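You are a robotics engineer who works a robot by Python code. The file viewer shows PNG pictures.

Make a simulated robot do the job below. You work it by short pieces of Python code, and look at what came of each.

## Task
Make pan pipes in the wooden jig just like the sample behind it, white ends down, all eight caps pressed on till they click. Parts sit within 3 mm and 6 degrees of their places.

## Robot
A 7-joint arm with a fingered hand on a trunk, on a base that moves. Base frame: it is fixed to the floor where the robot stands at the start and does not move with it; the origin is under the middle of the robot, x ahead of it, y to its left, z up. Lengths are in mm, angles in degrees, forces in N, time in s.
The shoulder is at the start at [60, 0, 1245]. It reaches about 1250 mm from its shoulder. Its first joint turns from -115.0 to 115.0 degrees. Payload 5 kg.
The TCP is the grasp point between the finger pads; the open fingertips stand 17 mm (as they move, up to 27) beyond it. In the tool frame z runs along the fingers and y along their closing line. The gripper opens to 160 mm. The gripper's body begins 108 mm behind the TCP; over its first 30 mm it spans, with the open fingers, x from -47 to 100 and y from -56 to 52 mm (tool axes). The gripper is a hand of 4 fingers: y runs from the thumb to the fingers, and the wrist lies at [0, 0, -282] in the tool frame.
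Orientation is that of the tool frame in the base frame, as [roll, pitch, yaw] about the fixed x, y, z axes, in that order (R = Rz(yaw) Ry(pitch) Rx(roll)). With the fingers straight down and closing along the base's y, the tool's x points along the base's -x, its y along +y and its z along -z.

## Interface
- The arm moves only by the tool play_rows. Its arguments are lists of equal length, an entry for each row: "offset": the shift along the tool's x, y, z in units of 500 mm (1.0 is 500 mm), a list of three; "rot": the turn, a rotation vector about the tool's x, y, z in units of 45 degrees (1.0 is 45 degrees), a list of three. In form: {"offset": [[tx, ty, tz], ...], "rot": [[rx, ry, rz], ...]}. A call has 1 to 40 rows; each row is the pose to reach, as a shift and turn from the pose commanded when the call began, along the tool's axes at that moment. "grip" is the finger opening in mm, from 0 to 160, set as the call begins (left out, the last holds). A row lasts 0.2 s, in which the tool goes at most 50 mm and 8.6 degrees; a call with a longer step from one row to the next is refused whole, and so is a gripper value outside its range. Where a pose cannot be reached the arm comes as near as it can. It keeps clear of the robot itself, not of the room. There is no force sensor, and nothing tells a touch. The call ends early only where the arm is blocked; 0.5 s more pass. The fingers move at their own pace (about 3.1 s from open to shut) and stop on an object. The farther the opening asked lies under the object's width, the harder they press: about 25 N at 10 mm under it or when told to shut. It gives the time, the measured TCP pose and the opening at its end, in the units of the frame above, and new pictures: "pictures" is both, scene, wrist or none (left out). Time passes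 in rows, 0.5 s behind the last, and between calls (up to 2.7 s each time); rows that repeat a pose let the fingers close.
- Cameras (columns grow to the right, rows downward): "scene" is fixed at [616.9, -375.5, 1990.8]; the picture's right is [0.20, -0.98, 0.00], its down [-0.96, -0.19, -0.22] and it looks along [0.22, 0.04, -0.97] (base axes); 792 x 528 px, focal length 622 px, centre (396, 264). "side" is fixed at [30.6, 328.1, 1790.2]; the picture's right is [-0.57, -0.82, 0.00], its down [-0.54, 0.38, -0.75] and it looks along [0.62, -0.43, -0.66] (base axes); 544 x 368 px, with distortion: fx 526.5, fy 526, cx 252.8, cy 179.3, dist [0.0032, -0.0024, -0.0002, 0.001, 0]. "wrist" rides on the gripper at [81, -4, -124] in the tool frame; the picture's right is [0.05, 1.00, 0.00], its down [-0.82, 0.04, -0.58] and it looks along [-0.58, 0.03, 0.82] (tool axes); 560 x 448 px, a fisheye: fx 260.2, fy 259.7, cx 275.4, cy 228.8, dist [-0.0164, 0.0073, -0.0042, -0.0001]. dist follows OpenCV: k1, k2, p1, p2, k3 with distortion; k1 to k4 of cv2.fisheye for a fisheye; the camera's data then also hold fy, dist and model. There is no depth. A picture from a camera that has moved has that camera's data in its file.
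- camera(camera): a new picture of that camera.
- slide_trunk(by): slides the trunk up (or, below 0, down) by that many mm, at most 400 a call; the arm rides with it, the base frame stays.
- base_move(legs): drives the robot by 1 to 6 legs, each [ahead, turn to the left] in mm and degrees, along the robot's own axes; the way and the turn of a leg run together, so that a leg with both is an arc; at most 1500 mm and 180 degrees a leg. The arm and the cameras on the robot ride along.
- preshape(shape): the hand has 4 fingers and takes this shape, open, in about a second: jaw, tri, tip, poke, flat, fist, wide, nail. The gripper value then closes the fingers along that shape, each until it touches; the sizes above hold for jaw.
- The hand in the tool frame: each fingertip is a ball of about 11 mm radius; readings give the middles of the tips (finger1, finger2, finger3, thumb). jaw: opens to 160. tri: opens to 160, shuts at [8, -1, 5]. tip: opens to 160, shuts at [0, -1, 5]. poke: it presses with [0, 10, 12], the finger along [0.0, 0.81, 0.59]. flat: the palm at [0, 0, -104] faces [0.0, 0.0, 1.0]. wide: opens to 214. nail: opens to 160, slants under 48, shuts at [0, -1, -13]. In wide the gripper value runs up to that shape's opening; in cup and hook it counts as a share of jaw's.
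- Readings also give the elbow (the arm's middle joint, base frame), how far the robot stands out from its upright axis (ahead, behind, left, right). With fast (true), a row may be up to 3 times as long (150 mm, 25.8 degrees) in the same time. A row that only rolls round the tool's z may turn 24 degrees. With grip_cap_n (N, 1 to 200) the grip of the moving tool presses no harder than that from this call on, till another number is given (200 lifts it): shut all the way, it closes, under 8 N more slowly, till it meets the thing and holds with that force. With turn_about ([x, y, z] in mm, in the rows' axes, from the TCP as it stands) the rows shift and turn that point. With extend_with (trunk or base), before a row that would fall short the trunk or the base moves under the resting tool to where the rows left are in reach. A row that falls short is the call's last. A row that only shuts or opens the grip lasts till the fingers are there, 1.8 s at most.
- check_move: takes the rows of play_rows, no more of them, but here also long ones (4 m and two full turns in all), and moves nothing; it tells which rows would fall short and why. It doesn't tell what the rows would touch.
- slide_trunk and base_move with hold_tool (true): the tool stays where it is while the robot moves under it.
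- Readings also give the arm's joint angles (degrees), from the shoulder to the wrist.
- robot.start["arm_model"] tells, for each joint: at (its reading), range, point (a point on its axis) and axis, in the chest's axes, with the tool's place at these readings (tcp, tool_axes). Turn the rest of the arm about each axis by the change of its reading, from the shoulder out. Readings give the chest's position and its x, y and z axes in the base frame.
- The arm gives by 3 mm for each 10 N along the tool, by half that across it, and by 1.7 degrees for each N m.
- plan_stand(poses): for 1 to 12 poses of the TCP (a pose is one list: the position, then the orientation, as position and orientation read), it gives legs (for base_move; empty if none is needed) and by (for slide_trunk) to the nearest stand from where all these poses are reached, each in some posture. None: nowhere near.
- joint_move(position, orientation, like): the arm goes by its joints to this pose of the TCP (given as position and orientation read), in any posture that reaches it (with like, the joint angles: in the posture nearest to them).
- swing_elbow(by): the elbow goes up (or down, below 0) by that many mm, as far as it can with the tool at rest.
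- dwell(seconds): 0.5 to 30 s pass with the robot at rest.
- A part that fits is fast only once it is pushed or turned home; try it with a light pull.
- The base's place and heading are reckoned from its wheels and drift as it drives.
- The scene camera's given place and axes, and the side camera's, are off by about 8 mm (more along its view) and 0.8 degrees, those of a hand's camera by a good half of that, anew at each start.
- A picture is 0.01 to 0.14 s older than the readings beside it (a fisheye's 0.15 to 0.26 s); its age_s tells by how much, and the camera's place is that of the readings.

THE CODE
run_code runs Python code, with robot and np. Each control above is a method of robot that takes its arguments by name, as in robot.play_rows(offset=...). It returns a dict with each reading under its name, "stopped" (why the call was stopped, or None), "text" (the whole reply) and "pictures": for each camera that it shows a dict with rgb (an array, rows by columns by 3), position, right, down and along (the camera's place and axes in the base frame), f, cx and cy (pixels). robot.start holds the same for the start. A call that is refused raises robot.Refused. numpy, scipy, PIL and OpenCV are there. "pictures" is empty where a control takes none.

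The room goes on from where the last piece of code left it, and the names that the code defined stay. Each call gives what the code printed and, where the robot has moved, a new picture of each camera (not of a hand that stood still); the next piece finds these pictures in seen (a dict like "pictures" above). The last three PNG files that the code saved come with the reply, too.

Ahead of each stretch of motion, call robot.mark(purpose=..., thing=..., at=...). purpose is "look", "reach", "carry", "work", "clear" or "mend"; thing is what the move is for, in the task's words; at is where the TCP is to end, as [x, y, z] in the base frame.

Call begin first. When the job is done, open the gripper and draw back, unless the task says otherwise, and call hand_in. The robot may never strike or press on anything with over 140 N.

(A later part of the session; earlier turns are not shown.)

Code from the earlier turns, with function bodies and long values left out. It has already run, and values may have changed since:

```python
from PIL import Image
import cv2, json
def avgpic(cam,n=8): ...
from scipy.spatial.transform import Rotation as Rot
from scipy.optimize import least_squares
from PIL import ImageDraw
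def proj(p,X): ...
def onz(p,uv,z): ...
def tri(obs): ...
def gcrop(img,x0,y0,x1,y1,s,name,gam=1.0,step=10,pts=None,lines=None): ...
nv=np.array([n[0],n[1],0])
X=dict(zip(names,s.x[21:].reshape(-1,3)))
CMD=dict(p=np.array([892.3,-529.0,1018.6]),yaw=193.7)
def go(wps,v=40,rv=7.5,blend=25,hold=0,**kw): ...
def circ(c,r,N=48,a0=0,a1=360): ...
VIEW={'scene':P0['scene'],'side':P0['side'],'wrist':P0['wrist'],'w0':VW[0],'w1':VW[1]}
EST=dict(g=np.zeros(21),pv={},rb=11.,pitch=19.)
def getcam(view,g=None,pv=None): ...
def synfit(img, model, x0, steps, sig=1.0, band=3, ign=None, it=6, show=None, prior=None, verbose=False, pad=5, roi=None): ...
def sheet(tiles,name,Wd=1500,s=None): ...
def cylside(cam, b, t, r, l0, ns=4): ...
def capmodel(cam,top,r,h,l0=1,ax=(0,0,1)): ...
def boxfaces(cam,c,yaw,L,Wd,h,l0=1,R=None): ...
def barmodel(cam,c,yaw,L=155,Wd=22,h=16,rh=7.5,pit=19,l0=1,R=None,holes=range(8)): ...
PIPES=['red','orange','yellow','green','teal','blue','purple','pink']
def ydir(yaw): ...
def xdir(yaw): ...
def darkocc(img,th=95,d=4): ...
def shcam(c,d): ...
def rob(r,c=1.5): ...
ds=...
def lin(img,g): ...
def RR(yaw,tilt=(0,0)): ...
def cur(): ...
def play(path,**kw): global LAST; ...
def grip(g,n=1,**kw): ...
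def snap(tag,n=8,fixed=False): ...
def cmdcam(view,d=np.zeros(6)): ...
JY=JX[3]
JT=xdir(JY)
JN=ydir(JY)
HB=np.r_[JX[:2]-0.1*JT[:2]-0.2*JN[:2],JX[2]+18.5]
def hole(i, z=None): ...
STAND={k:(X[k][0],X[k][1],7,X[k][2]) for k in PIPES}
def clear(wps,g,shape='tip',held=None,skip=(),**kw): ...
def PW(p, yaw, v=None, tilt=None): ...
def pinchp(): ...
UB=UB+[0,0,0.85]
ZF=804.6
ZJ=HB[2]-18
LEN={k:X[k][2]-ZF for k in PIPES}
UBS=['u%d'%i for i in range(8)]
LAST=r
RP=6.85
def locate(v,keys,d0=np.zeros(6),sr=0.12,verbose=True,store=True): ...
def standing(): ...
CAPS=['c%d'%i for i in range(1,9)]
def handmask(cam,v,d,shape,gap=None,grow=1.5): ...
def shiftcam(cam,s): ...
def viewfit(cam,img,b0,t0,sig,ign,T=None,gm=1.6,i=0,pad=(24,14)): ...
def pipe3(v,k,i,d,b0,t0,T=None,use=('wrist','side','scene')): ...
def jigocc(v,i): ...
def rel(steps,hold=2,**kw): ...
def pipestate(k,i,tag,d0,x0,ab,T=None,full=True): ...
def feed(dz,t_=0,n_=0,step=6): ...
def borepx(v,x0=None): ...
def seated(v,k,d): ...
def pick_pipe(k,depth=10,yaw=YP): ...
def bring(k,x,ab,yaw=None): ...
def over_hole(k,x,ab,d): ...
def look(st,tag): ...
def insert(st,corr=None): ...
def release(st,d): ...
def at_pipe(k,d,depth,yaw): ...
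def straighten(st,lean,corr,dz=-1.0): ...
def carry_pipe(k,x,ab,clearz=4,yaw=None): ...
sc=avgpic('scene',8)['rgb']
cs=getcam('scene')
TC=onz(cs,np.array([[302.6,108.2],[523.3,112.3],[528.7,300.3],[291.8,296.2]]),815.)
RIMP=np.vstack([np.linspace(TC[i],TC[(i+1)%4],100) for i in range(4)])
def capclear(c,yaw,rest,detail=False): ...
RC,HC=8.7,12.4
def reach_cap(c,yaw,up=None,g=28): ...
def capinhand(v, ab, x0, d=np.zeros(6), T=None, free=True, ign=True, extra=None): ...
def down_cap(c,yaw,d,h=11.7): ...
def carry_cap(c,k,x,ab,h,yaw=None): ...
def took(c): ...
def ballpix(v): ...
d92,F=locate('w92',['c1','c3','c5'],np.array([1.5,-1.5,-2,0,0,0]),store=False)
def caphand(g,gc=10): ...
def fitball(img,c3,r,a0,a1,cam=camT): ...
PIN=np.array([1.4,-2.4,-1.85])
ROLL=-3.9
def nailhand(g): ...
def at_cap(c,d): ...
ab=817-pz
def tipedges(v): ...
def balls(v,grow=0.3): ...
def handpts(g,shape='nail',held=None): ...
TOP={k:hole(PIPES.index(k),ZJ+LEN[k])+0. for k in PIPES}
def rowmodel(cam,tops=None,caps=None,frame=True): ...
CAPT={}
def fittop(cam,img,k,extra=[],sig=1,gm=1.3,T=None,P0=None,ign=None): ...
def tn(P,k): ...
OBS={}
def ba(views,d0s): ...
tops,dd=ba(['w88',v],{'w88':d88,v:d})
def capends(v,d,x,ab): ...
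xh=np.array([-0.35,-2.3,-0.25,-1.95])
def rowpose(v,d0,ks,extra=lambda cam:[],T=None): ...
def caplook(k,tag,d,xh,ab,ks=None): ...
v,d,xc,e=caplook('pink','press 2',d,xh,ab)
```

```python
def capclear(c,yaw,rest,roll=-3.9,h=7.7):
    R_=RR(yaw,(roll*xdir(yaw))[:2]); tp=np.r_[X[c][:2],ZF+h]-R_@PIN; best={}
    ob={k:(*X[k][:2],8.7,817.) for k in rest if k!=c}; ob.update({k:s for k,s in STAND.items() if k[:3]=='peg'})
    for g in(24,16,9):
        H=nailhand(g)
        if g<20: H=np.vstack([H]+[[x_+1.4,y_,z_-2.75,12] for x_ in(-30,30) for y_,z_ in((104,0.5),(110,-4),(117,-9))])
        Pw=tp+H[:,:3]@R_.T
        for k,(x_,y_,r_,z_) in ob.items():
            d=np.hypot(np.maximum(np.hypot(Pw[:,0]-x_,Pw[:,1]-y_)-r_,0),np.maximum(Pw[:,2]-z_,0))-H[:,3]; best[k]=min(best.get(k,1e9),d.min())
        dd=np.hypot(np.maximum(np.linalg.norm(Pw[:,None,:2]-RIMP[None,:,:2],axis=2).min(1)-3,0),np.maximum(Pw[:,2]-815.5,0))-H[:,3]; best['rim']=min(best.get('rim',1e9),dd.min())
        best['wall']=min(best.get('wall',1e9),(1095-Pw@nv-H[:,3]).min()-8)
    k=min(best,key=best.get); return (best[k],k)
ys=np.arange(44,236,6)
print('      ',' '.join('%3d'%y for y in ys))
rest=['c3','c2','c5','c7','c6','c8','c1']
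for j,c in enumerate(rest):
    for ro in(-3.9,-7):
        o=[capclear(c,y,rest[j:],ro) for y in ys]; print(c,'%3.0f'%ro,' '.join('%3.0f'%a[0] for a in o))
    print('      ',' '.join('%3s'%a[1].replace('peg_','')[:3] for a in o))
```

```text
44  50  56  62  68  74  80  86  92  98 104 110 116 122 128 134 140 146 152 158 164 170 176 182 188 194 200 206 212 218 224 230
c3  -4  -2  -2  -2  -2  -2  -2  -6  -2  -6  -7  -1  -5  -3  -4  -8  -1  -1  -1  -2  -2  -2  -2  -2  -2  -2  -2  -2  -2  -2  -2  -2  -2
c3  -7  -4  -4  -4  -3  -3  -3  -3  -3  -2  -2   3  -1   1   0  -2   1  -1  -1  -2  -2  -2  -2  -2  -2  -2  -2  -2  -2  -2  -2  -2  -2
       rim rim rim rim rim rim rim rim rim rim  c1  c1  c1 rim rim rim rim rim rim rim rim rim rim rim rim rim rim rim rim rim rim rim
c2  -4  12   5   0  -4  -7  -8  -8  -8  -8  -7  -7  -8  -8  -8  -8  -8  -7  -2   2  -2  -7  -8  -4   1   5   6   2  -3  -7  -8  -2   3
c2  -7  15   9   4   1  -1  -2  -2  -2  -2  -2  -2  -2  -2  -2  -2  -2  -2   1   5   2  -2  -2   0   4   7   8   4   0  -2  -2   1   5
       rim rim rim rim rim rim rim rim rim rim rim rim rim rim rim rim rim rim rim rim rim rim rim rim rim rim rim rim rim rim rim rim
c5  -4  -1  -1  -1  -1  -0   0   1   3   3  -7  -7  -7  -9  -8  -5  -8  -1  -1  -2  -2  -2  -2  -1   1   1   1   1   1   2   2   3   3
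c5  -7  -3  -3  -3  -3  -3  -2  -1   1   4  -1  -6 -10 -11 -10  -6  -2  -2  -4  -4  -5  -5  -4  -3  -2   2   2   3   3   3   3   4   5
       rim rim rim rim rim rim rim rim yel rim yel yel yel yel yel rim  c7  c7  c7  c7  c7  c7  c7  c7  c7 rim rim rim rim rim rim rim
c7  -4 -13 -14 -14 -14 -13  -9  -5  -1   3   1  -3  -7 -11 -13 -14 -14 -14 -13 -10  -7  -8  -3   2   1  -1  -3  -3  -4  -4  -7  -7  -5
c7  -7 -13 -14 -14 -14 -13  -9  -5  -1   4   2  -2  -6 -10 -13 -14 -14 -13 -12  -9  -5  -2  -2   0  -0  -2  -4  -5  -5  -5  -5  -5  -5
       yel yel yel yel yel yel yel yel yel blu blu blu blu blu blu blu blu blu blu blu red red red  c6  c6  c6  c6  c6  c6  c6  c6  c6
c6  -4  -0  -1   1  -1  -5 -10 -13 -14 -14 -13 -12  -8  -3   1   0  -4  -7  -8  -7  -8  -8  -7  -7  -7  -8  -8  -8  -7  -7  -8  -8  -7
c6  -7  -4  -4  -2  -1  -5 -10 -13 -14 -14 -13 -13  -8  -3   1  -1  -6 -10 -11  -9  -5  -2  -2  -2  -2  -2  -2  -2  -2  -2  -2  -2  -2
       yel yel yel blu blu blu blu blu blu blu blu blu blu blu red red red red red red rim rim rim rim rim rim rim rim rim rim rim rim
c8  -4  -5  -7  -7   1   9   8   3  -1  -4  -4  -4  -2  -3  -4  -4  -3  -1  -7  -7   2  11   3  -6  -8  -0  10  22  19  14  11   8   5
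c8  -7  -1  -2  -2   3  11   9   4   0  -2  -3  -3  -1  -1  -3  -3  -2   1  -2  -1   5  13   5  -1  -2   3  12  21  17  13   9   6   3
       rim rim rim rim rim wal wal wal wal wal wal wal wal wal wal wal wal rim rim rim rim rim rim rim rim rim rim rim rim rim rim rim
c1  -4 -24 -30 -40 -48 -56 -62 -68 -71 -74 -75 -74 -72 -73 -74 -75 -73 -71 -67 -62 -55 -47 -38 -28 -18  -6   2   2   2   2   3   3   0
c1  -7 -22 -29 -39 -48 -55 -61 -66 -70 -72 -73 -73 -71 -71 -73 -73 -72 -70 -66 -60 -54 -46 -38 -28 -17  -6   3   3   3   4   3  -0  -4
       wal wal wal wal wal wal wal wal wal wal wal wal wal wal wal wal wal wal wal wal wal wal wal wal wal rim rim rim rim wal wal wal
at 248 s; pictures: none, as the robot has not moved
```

```python
d95,_=locate('w95',['c1','c2','c3','c5'],np.array([1.08,-.75,-.89,0,.07,-.15]),store=False); c95=cmdcam('w95',d95); c98=cmdcam('w98',dd['w98'])
tiles=[]
def rimlines(cam,edge,zs,offs):
    A,B=TC[edge],TC[(edge+1)%4]; u=(B-A)/np.linalg.norm(B-A); nn=np.array([u[1],-u[0],0]); nn*=np.sign(nn@(TC.mean(0)-A))
    return [proj(cam,np.linspace(np.r_[A[:2],z]+nn*o,np.r_[B[:2],z]+nn*o,60)) for z,o in zip(zs,offs)]
def profile(cam,img,edge,s0,s1,z):
    A,B=TC[edge],TC[(edge+1)%4]; u=(B-A)/np.linalg.norm(B-A); nn=np.array([u[1],-u[0],0]); nn*=np.sign(nn@(TC.mean(0)-A)); O_=np.arange(-30,30,.25); S_=np.linspace(s0,s1,40)
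    Pw=np.r_[A[:2],z]+O_[:,None,None]*nn+S_[None,:,None]*u; uv=proj(cam,Pw.reshape(-1,3)).astype(np.float32).reshape(len(O_),len(S_),2); im=cv2.remap(img.astype(np.float32).mean(2),uv[...,0],uv[...,1],cv2.INTER_CUBIC)
    e=cam['position']-np.r_[A[:2],z]; return O_,im.mean(1),(e@nn)/e[2]
im=Image.new('RGB',(1300,900),'white'); dr=ImageDraw.Draw(im)
for j,(nm,cam_,img,edge,s0,s1) in enumerate([('w95 left',c95,VIEW['w95']['rgb'],3,160,200),('w98 left',c98,VIEW['w98']['rgb'],3,10,60),('w95 near',c95,VIEW['w95']['rgb'],2,400,440),('scene left',cs,sc,3,160,200),('scene near',cs,sc,2,400,440)]):
    O_,p_,sl=profile(cam_,img,edge,s0,s1,ZF); p_=(p_-p_.min())/(np.ptp(p_)); dr.line([(650+o*20,170+175*j-150*q) for o,q in zip(O_,p_)],fill=(0,0,0)); dr.text((10,20+175*j),nm+' slope %.2f'%sl,fill=(255,0,0))
for o in range(-30,31,5): dr.line([(650+o*20,0),(650+o*20,900)],fill=(200,200,255)); dr.text((652+o*20,2),str(o),fill=(0,0,255))
im.save('a.png')
```

```text
w95 offset [ 1.16 -0.75 -0.95  0.01  0.07 -0.14] {'c1': [-0.3, 0.3], 'c2': [0.0, -0.3], 'c3': [0.2, -0.1], 'c5': [-0.1, 0.1]}
at 248 s; pictures: a.png
```

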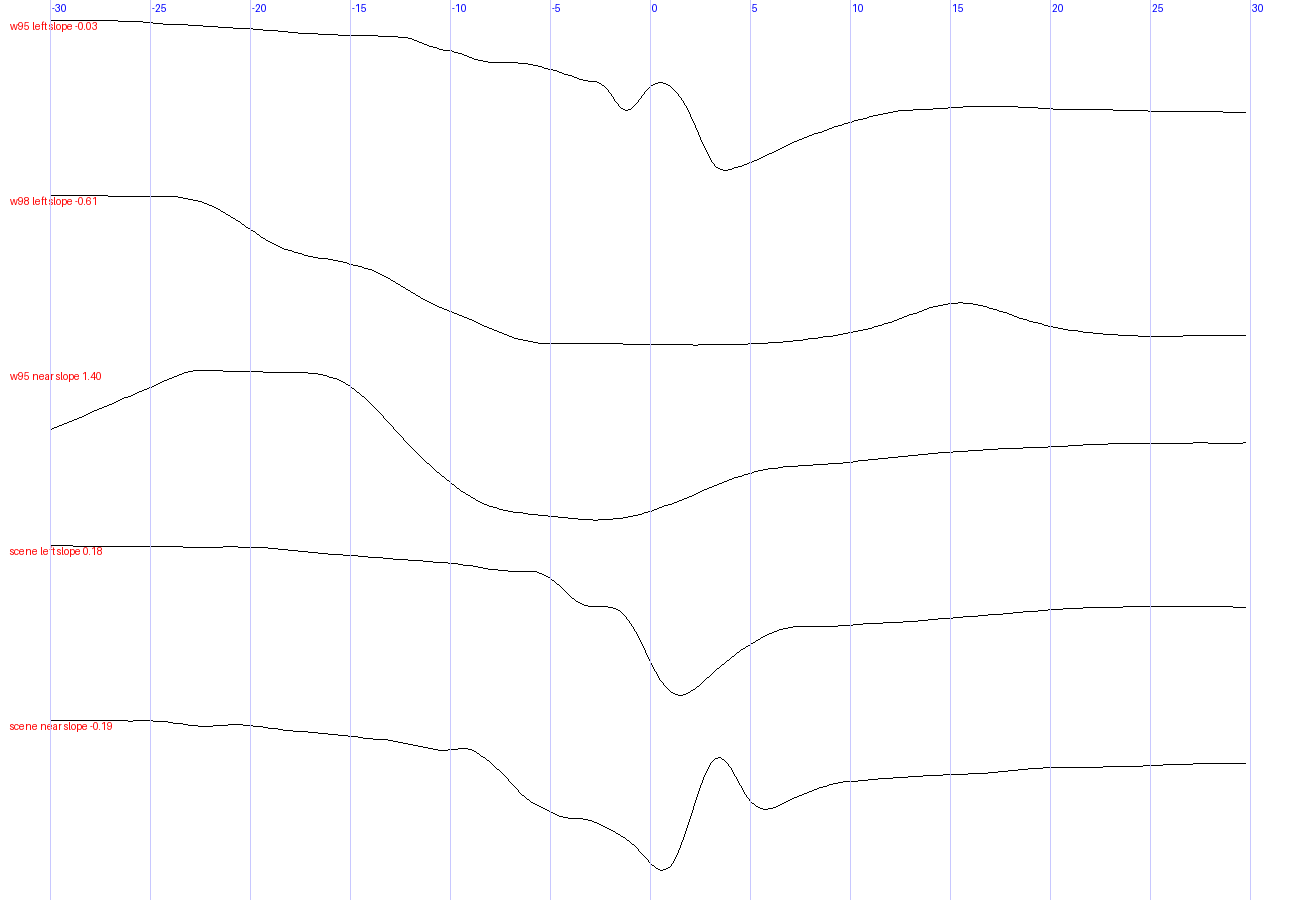

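```python
def fitcap(cam,img,k,z0,free_z=False,sig=1,gm=1.3,T=None,extra=[],ign=None):
    P0=np.r_[TOP[k][:2],TOP[k][2]+z0]; px=np.linalg.norm(P0-cam['position'])/cam['f']; o=proj(cam,np.vstack([circ(P0,RC),circ(P0-[0,0,HC],RC)])); roi=(max(0,int(o[:,0].min())-4),max(0,int(o[:,1].min())-4),int(o[:,0].max())+6,int(o[:,1].max())+6)
    def m(x): e=x[0]*JT+x[1]*JN; return rowmodel(cam,{k:TOP[k]+e},{k:P0+e})+extra
    x,sd,rms=synfit(lin(img,gm),m,[0,0],[.35*px,.35*px],sig=sig,band=3,it=12,roi=roi,show=T,ign=ign); P=P0+x[0]*JT+x[1]*JN; return P,proj(cam,P)[0],sd,rms
robot.mark(purpose='clear',thing='cap',at=(CMD['p']+[0,0,11]).tolist())
rel([(0,0,5),(0,0,10.5)],hold=0,grip=0,grip_cap_n=5)
grip(23,2)
v=snap('pink cap released',fixed=True); d=rowpose(v,np.array([.7,-.7,.5,0,.1,0]),PIPES[:7]); cam=cmdcam(v,d); T=[]
P,uv,sd,rms=fitcap(cam,VIEW[v]['rgb'],'pink',3.3,T=T); OBS[v,'cap pink']=uv; print(tn(P,'pink'),sd,rms); CAPT['pink']=P; sheet(T,'a.png',s=6); VREL={'pink':(v,d)}
gcrop(VIEW[v]['rgb'],225,160,310,250,12,'b.png',0.6); gcrop(VIEW[v]['side'],200,222,240,262,22,'c.png',0.7)
```

```text
t 248.4 cmd [721.  -59.9 903.6 113.1   1.5  -3.6] err [-0.6  1.8  1.3] [-0.   0.3  0.2] gap 8.8 rows 2 
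t 250.2 cmd [721.  -59.9 903.6 113.1   1.5  -3.6] err [-0.3  3.3  1.1] [-0.   0.3  0.2] gap 22.8 rows 2 
view w104 pink cap released cam-tcp minus cmd [-0.5   2.12  0.27] rot [-0.06  0.31  0.12]
pose [ 0.51 -1.03  0.57 -0.03  0.1   0.1 ] jig [ 0.38 -1.16  0.89] {'green': [-0.2, 0.1], 'teal': [0.4, -0.1], 'blue': [-0.2, 0.1], 'purple': [0.0, -0.1]}
[0.4  0.72 4.  ] [0.0531582  0.04556996] 5.863184177114241
at 250 s; pictures: scene, wrist, side, a.png, b.png, c.png
```

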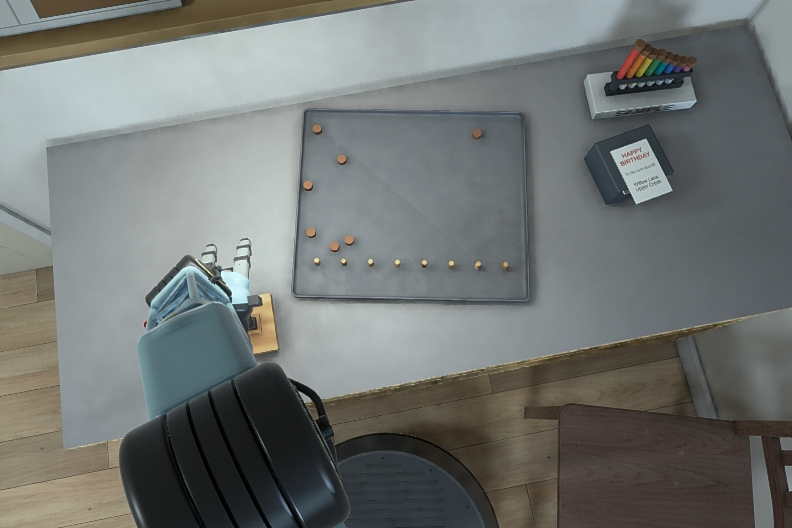

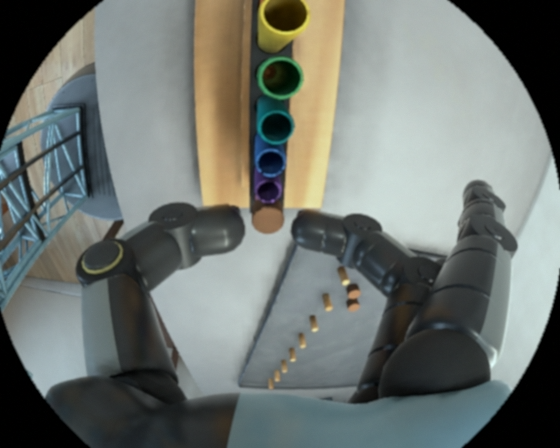

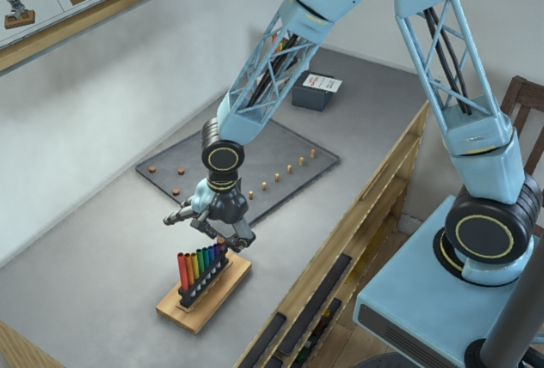

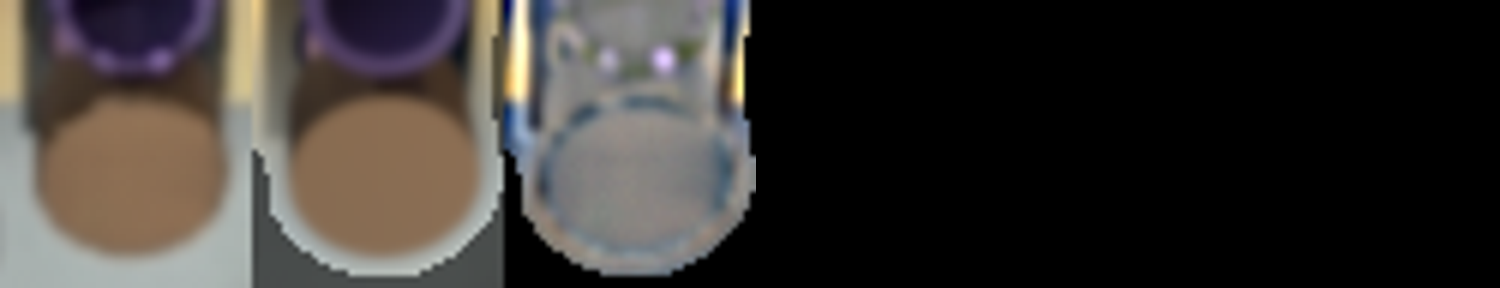

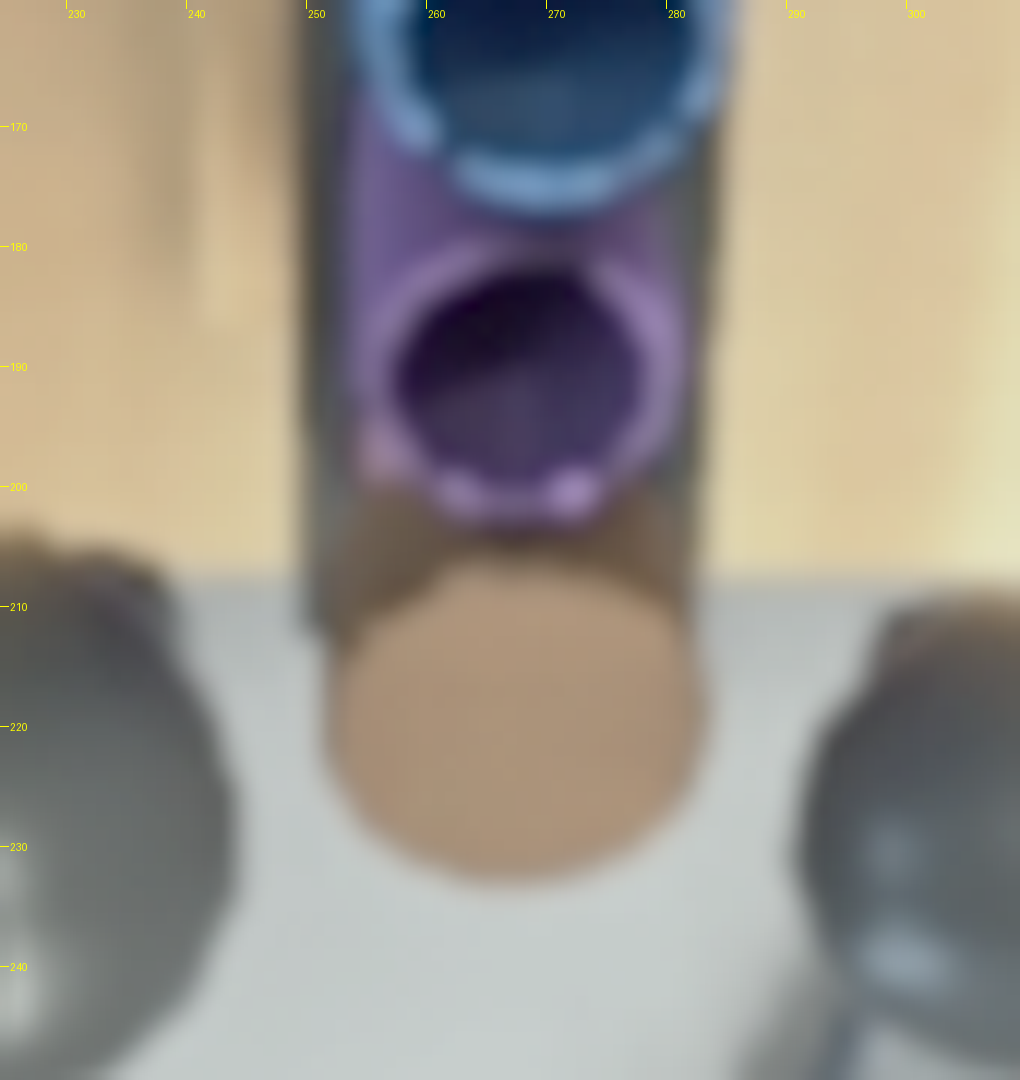

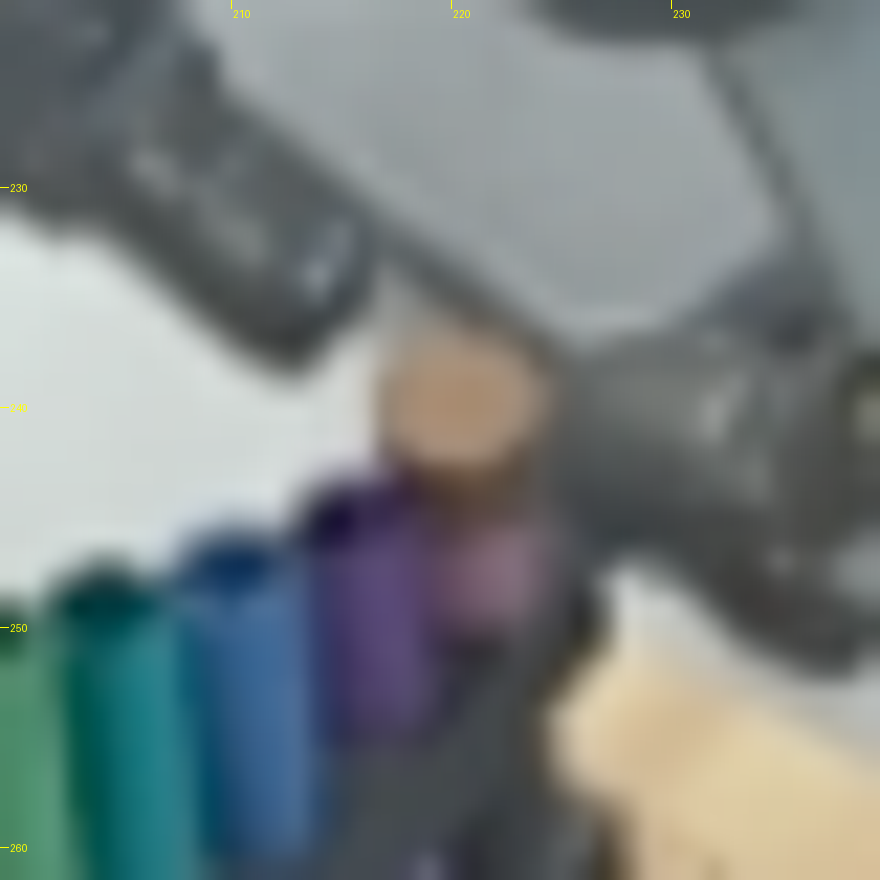

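```python
def movecam(cam,p,yaw):
    # camera as seen from the jig if the thing at p,yaw were the jig's work
    Rz=Rot.from_euler('z',JY-yaw,degrees=True).as_matrix(); c=dict(cam); c['position']=UB+Rz@(np.array(cam['position'])-p)
    for a in('right','down','along'): c[a]=Rz@np.array(cam[a])
    return c
sc=avgpic('scene',16)['rgb']; sd89=VIEW['w89']['side']; c_side=shcam(getcam('side'),ds)
gcrop(sc,595,30,710,120,12,'a.png',0.7); gcrop(sd89,250,20,315,100,14,'b.png',0.7)
P1_,er=tri([(cs,np.array([640.3,44.])),(c_side,np.array([274.5,34.5]))]); print(P1_,er)
```

```text
[1343.83052069 -660.97488788  989.77464586] [array([0.1, 0.9]), array([-0.4, -0.3])]
at 250 s; pictures: a.png, b.png
```

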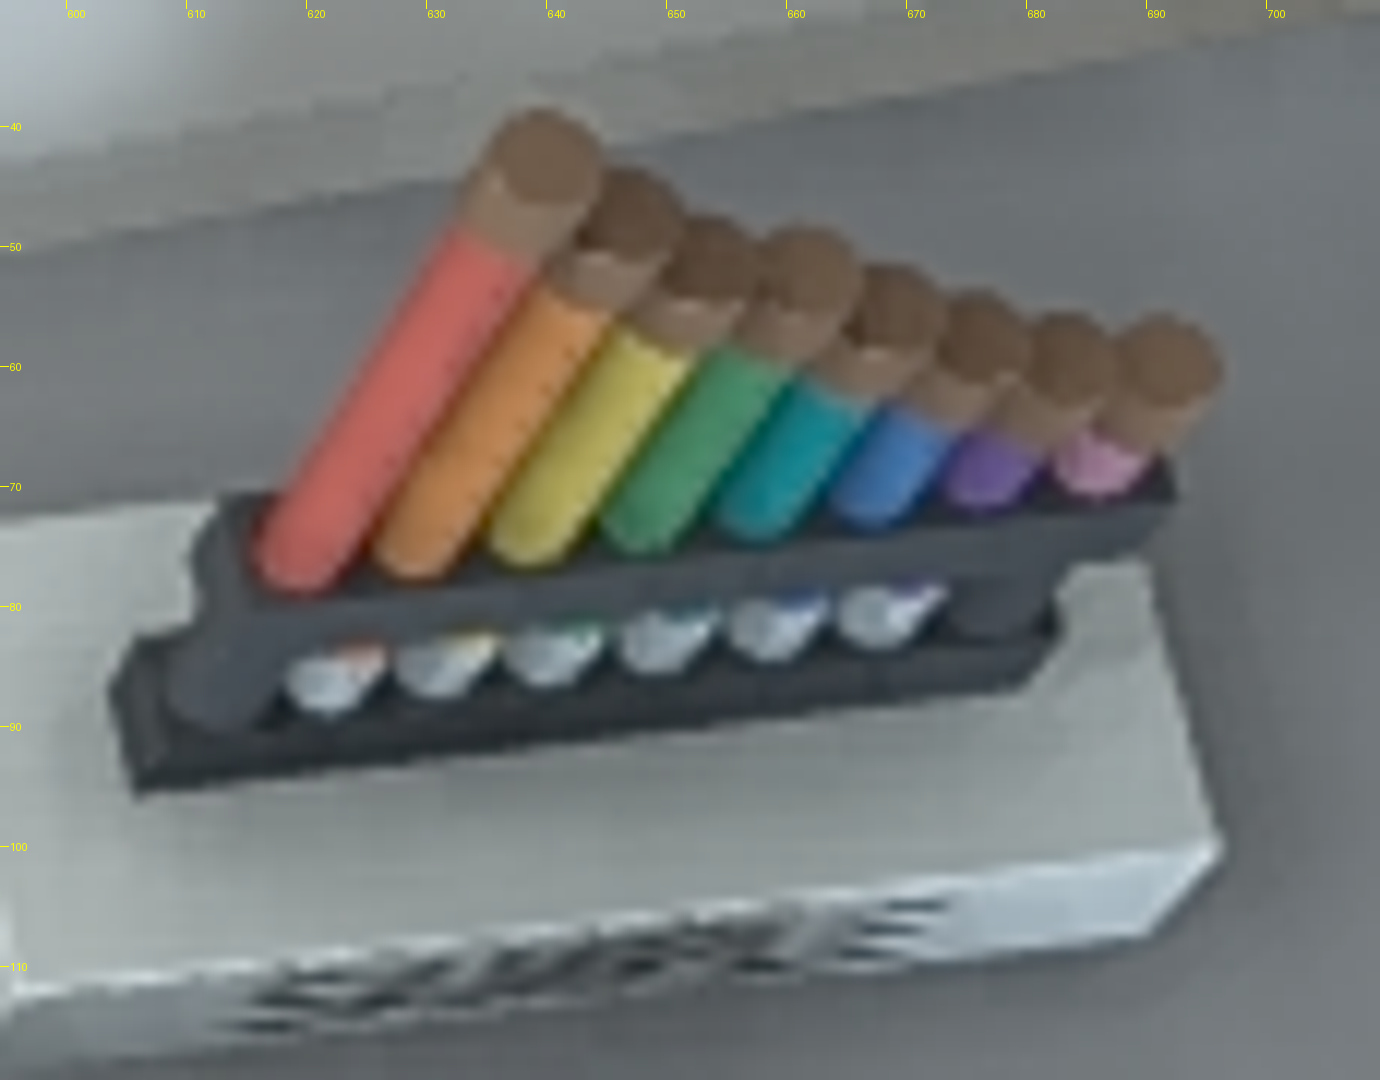

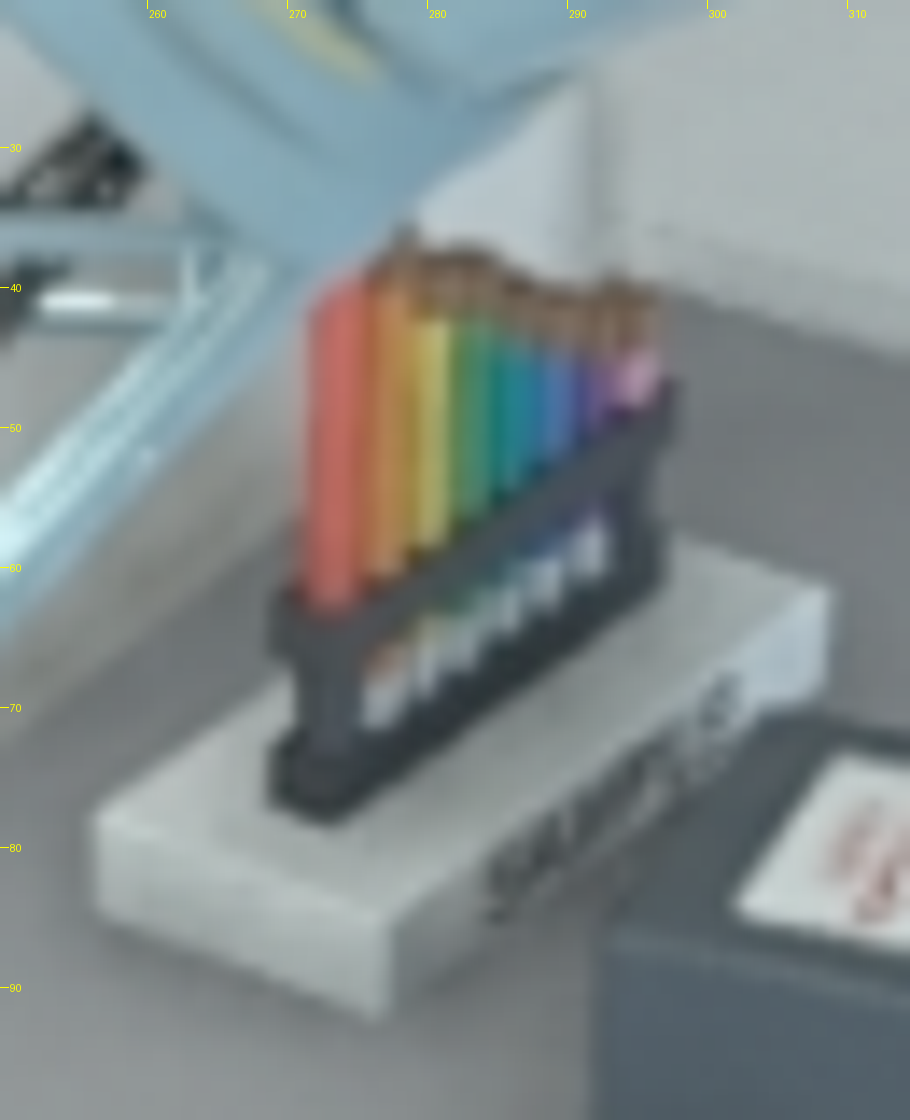

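```python
def sampmodel(cam,x):
    c=movecam(cam,x[:3],x[3]); out=boxfaces(c,HB,JY,156.6,21.75,18,60); order=sorted(range(8),key=lambda i:-np.linalg.norm((hole(i)-c['position'])[:2]))
    for i in order:
        if i in(0,7): out+=cylside(c,hole(i),hole(i)+[0,0,24],9.27,68,2)
        else: out+=cylside(c,hole(i),hole(i,ZJ+29),RP,72,2)+cylside(c,hole(i,ZJ+29),hole(i,ZJ+43),RP,83+8*i,1)[:]
    out+=barmodel(c,UB,JY,156.6,21.75,17.8,7.58,19,l0=20)
    for i in order:
        k=PIPES[i]; t=hole(i,ZJ+LEN[k]); out+=cylside(c,hole(i,UB[2]),t,RP,82+8*i,3)+capmodel(c,t+[0,0,x[4]],RC,x[5],150+6*i)
    return out
A_=onz(cs,np.array([[619.5,74.5],[686,66.5]]),885.); x0=np.r_[A_.mean(0),np.degrees(np.arctan2(*(A_[0]-A_[1])[1::-1])),3.3,12.4]; print(x0); T=[]
xs_,sd,rms=synfit(lin(sc,1.6),lambda x:sampmodel(cs,x),x0,[.6,.6,1.5,.3,.8,.8],sig=.5,band=2,it=25,show=T,prior=[10,10,6,5,5,3]); print(xs_.round(2),sd.round(2),rms); sheet(T,'a.png',s=5)
```

```text
[1368.86436126 -721.79006076  885.          109.60631631    3.3          12.4       ]
[1368.02 -722.2   884.14  109.53    4.08   13.05] [0.21 0.11 0.34 0.06 0.32 0.38] 4.971269476759101
at 250 s; pictures: a.png
```

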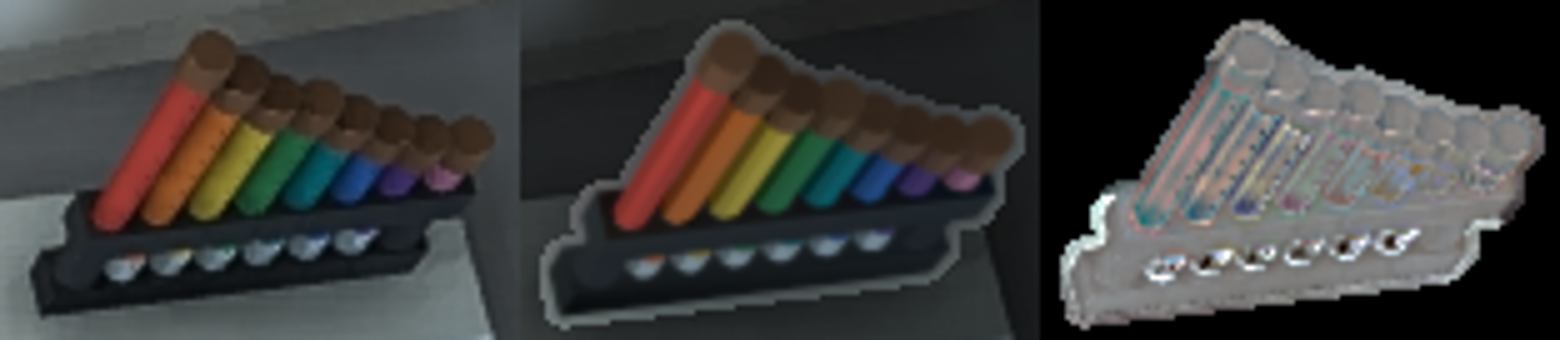

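```python
def capped(k): STAND['J'+k]=(*TOP[k][:2],8.7,TOP[k][2]+3.3)
capped('pink')
for k in PIPES[:7]: STAND['J'+k]=(*TOP[k][:2],7,TOP[k][2])
DTC=np.array([1.2,-1.1,-0.8,0,0.05,0])
def scenecheck(c):
    img=avgpic('scene',4)['rgb']; ref=VIEW['w104']['scene']; u=proj(cs,X[c])[0].round().astype(int); s=(slice(u[1]-8,u[1]+10),slice(u[0]-8,u[0]+9))
    f=lambda a:(a[s].astype(float)[...,0]-a[s].astype(float)[...,2]); a,b=f(img),f(ref); cc=np.corrcoef(a.ravel(),b.ravel())[0,1]; print(c,'unchanged in scene picture',round(cc,3)); return cc>0.97
def reach_cap(c,yaw,roll,last,h=7.6,dry=False,via=None):
    global ROLL
    assert scenecheck(c); old=ROLL; ROLL=roll
    p0=pinchp(); y0=CMD['yaw']; g=np.r_[X[c][:2],ZF+h]-DTC[:3]-0.8*ydir(yaw)*(-1)*0; up=TOP[last][2]+3.3+11-p0[2]
    wp=[PW(p0+[0,0,up+4],y0,16,CMD['tilt']),PW(p0+JN*30-JT*42+[0,0,up+6],y0+(yaw-y0)*0.1,36)]+(via or [])+[PW(g+[-8,5,48],yaw,42),PW(g+[0,0,20],yaw,20),PW(g,yaw,8)]
    assert clear(wp,24,blend=16,skip=UBS+[c,'J'+last]+[k for k in STAND if k[:3]=='peg'])>2.5
    clear(wp,24,blend=16,skip=UBS)
    if dry: ROLL=old; return wp
    robot.mark(purpose='reach',thing='cap',at=wp[-1][0][:3].tolist())
    go(wp,blend=16,hold=2); v,d,x,ab=at_cap(c,DTC); gcrop(VIEW[v]['rgb'],140,120,400,290,5,'b.png',0.55); return v,d,x,ab
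v,d,x,ab=reach_cap('c3',104,-7,'pink')
```

```text
c3 unchanged in scene picture 1.0
clearance {'Jpurple': 9, 'c1': 16, 'c5': 18, 'Jblue': 23}
clearance {'Jpink': 2, 'c3': 5, 'Jpurple': 9, 'c1': 16}
t 253.4 cmd [1017.5  -94.9  811.5  104.     1.7   -6.8] err [0.  1.7 0.2] [0.1 0.  0. ] gap 22.8 rows 15 
view w105 at c3 cam-tcp minus cmd [ 0.04  2.11 -0.29] rot [-0.06  0.14  0.15]
w105 offset [ 0.55 -0.    0.07 -0.    0.    0.  ] {'c3': [0.0, 0.0]}
cap top [-1.2   0.37] bottom [] [0.04 0.04] 2.1
nails over floor 8.47
at 253 s; pictures: scene, wrist, side, a.png, b.png
```

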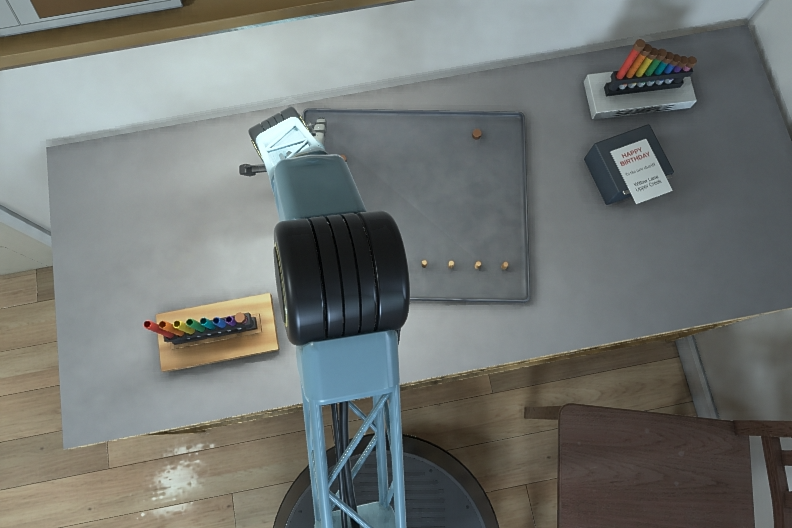

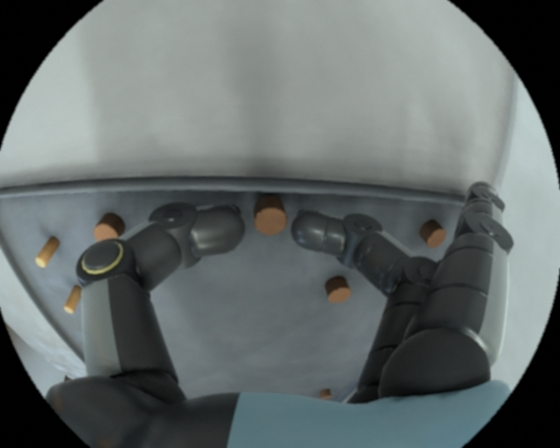

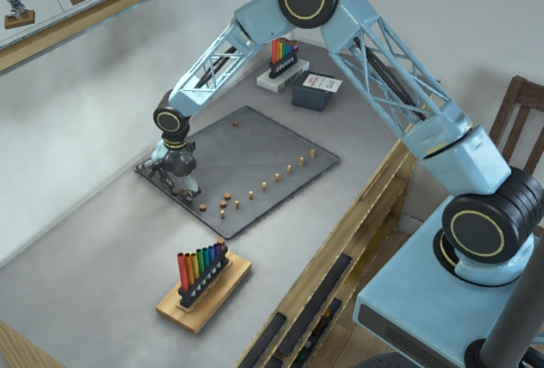

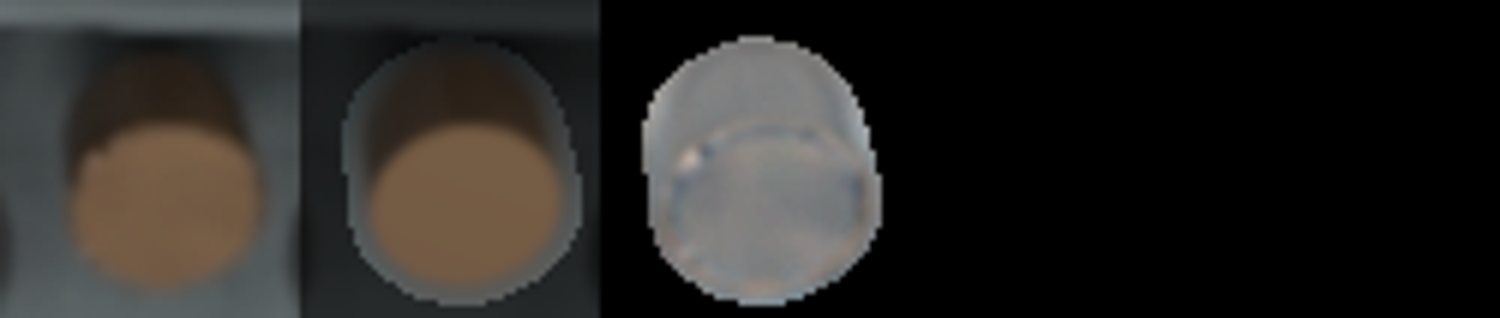

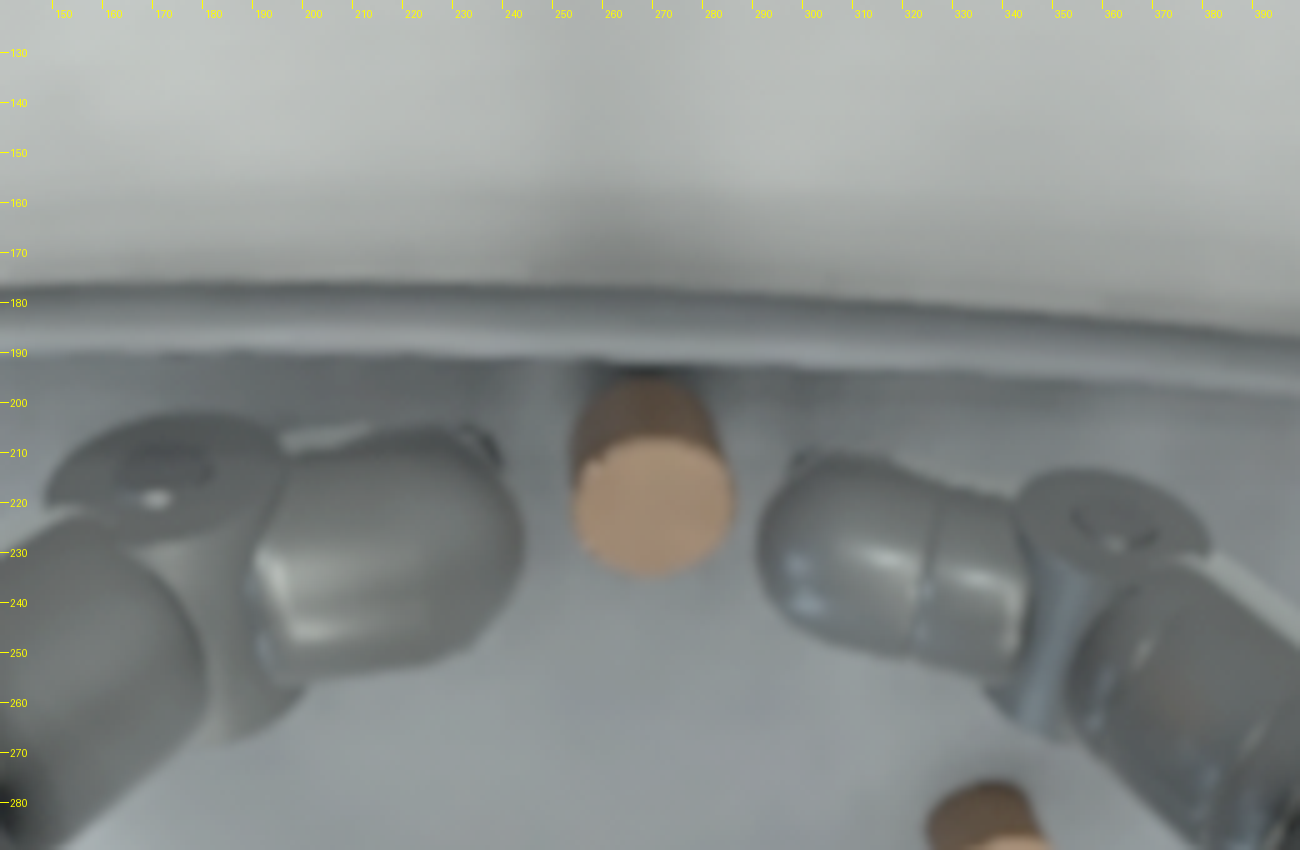

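```python
def locate2(v,d0,c=None,sr=0.12):
    img=VIEW[v]['rgb']; d=np.array(d0,float); L=lin(img,1.3)
    for it in range(2):
        cam=cmdcam(v,d); hm=handmask(cam,v,d,(448,560),grow=1.0); hm[385:]=True; yy,xx=np.mgrid[:448,:560]; hm|=np.hypot(xx-279.5,yy-224)>272; F={}
        for k in CAPS+PEGS:
            P=X[k]; peg=k in PEGS; r_,h_=(PEGR,24.) if peg else (RC,HC); u=proj(cam,circ(P,r_)).round().astype(int)
            if np.linalg.norm(P-cam['position'])>330 or u.min()<8 or u[:,0].max()>550 or u[:,1].max()>440 or (k!=c and hm[u[:,1],u[:,0]].mean()>0.3): continue
            x,sd,rms=synfit(L,lambda x:capmodel(cam,[x[0],x[1],P[2]],r_,h_),P[:2],[.4,.4],band=2,sig=1,it=10,ign=None if k==c else hm)
            if sd.max()<0.35: F[k]=proj(cam,[x[0],x[1],P[2]])[0]
        ks=list(F); s=least_squares(lambda e:np.r_[rob(((proj(cmdcam(v,e),[X[k] for k in ks])-[F[k] for k in ks])/.3).ravel()),(e-DTC)/[3,3,1.2,sr,sr,.3]],d); d=s.x
    sd=np.sqrt(np.diag(np.linalg.inv(s.jac.T@s.jac))); print(v,'offset',d.round(2),'sdz',sd[2].round(2),{k:e.round(1).tolist() for k,e in zip(ks,proj(cmdcam(v,d),[X[k] for k in ks])-[F[k] for k in ks])}); return d
# pegs as landmarks, from stored views
PEGS=[]; PEGR=4.5; T=[]
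for k in('yellow','blue','red'):
    o=[]
    for nm,d_ in(('w89',EST['pv']['w89']),('w92',d92),('w95',d95)):
        cam=cmdcam(nm,d_); P=np.r_[X[k][:2],ZF+24]; u=proj(cam,circ(P,5)).round().astype(int); hm=darkocc(VIEW[nm]['rgb'],62,2)
        if k=='yellow' or (k=='blue' and nm=='w92'):
            x,sd,rms=synfit(lin(VIEW[nm]['rgb'],1.3),lambda x:capmodel(cam,[x[0],x[1],ZF+x[3]],x[2],x[3]),[*P[:2],4.6,24],[.4,.4,.2,.5],band=2,sig=1,it=14,show=T,prior=None if k=='yellow' else [3,3,.01,.01]); print(k,nm,(x-[*P[:2],0,0]).round(2),sd.round(2))
sheet(T,'a.png',s=6)
d=locate2(v,DTC,'c3'); pz=pinchp()[2]+d[2]; ab=817-pz; x,b,t=capinhand(v,ab,(0,0,0,0),free=False); print('nails over floor',round(pz-ZF,2))
```

```text
yellow w89 [-1.58 -0.07  4.59 23.01] [0.15 0.11 0.04 0.19]
yellow w92 [-1.45 -0.    4.51 23.53] [0.15 0.11 0.05 0.23]
yellow w95 [-0.37  0.39  4.48 23.58] [0.12 0.09 0.04 0.15]
blue w92 [-1.14  0.28  4.6  24.  ] [0.19 0.2  0.01 0.01]
w105 offset [ 1.24 -1.43 -2.36 -0.01  0.05 -0.05] sdz 0.41 {'c1': [-0.3, 0.2], 'c2': [0.5, -0.1], 'c3': [-0.1, -0.1]}
cap top [0.28 0.07] bottom [] [0.03 0.04] 2.1
nails over floor 6.04
at 253 s; pictures: a.png
```

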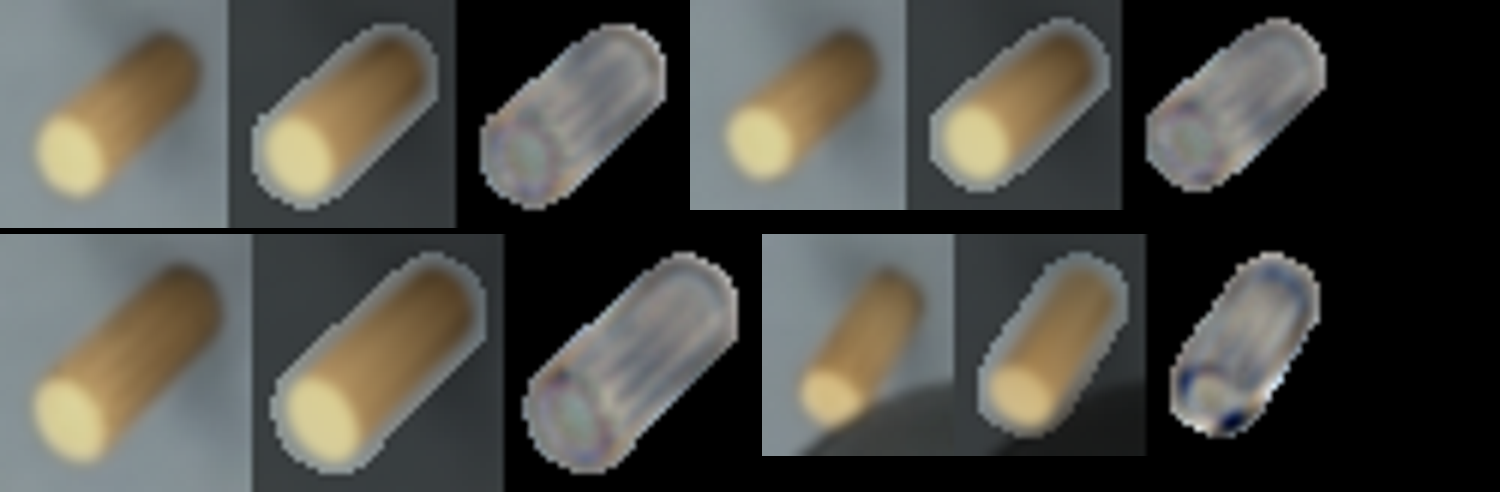

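```python
PEGR=4.53
for k,dxy in(('yellow',(-1.15,0.1)),('blue',(-1.4,0.2))): X['peg_'+k]=np.r_[X[k][:2]+dxy,ZF+23.5]; PEGS.append('peg_'+k)
def capsize(v,d,P):
    cam=cmdcam(v,d); x,sd,rms=synfit(lin(VIEW[v]['rgb'],1.3),lambda x:capmodel(cam,[x[0],x[1],817.],x[2],HC),[*P[:2],8.7],[.3,.3,.2],band=3,sig=1,it=12)
    return x[2],(cam['position'][2]-817)*(1-x[2]/8.7)
print('w90',capsize('w90',EST['pv']['w90'],[984.6,-158.8])); print('w95',capsize('w95',d95,X['c4'])); print('w105',capsize(v,d,X['c3']))
d=locate2(v,DTC,'c3'); pz=pinchp()[2]+d[2]; ab=817-pz; x,b,t=capinhand(v,ab,(0,0,0,0),free=False); print('nails over floor',round(pz-ZF,2))
```

```text
w90 (np.float64(8.673585677676177), np.float64(0.39456464142962877))
w95 (np.float64(8.68236675242188), np.float64(0.23725100836137392))
w105 (np.float64(8.582189385188054), np.float64(1.5562196177457606))
w105 offset [ 1.14 -1.35 -2.03 -0.02  0.15  0.01] sdz 0.22 {'c1': [-0.4, 0.3], 'c2': [0.4, -0.2], 'c3': [-0.0, -0.3], 'peg_yellow': [-0.1, 0.2]}
cap top [0.08 0.12] bottom [] [0.03 0.04] 2.1
nails over floor 6.37
at 253 s; pictures: none, as the robot has not moved
```

```python
def close_cap(c,d,x,ab,dz=0,sizew=0):
    q=cur(); y=CMD['yaw']
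    if abs(x[0]+0.2)>0.9: q[:3]+=(x[0]+0.2)*xdir(y)
    if abs(x[1]+0.8)>1.6: q[:3]+=(x[1]+0.8)*ydir(y)
    q[2]+=dz; r=play(np.array([q,q,q,q]),grip=3,grip_cap_n=5); print(r['fingertips']); assert 7<r['finger_gap']<13.5
    took(c); v=snap('grip '+c); d=locate2(v,d); pz=pinchp()[2]+d[2]+sizew; ab=817-pz; print('nails over floor',round(pz-ZF,2)); T=[]
    xg,b,t=capinhand(v,ab,(0,-1.5,0,-1.5),T=T); sheet(T,'a.png',s=6); gcrop(VIEW[v]['rgb'],215,180,325,260,12,'b.png',0.55); return v,xg,ab
v,xg,ab=close_cap('c3',d,x,ab,dz=1.0,sizew=0.25)
```

```text
t 254.6 cmd [1017.5  -94.9  812.5  104.     1.7   -6.8] err [0.5 2.1 1.4] [0.1 0.  0. ] gap 9.8 rows 4 
[[30.1, 118.8, -9.3], [-0.2, 14.9, -11.5], [-30.3, 118.0, -8.6], [-0.6, -19.7, -13.9]]
view w106 grip c3 cam-tcp minus cmd [-0.19  2.52 -0.66] rot [-0.    0.15  0.14]
w106 offset [ 1.81 -1.07 -0.62 -0.02  0.13 -0.06] sdz 0.22 {'c1': [-0.3, 0.1], 'c2': [0.3, -0.1], 'peg_yellow': [-0.1, 0.0]}
nails over floor 9.03
cap top [ 0.12 -1.78] bottom [-0.13 -1.68] [0.08 0.09 0.24 0.27] 2.2
at 255 s; pictures: scene, wrist, side, a.png, b.png
```

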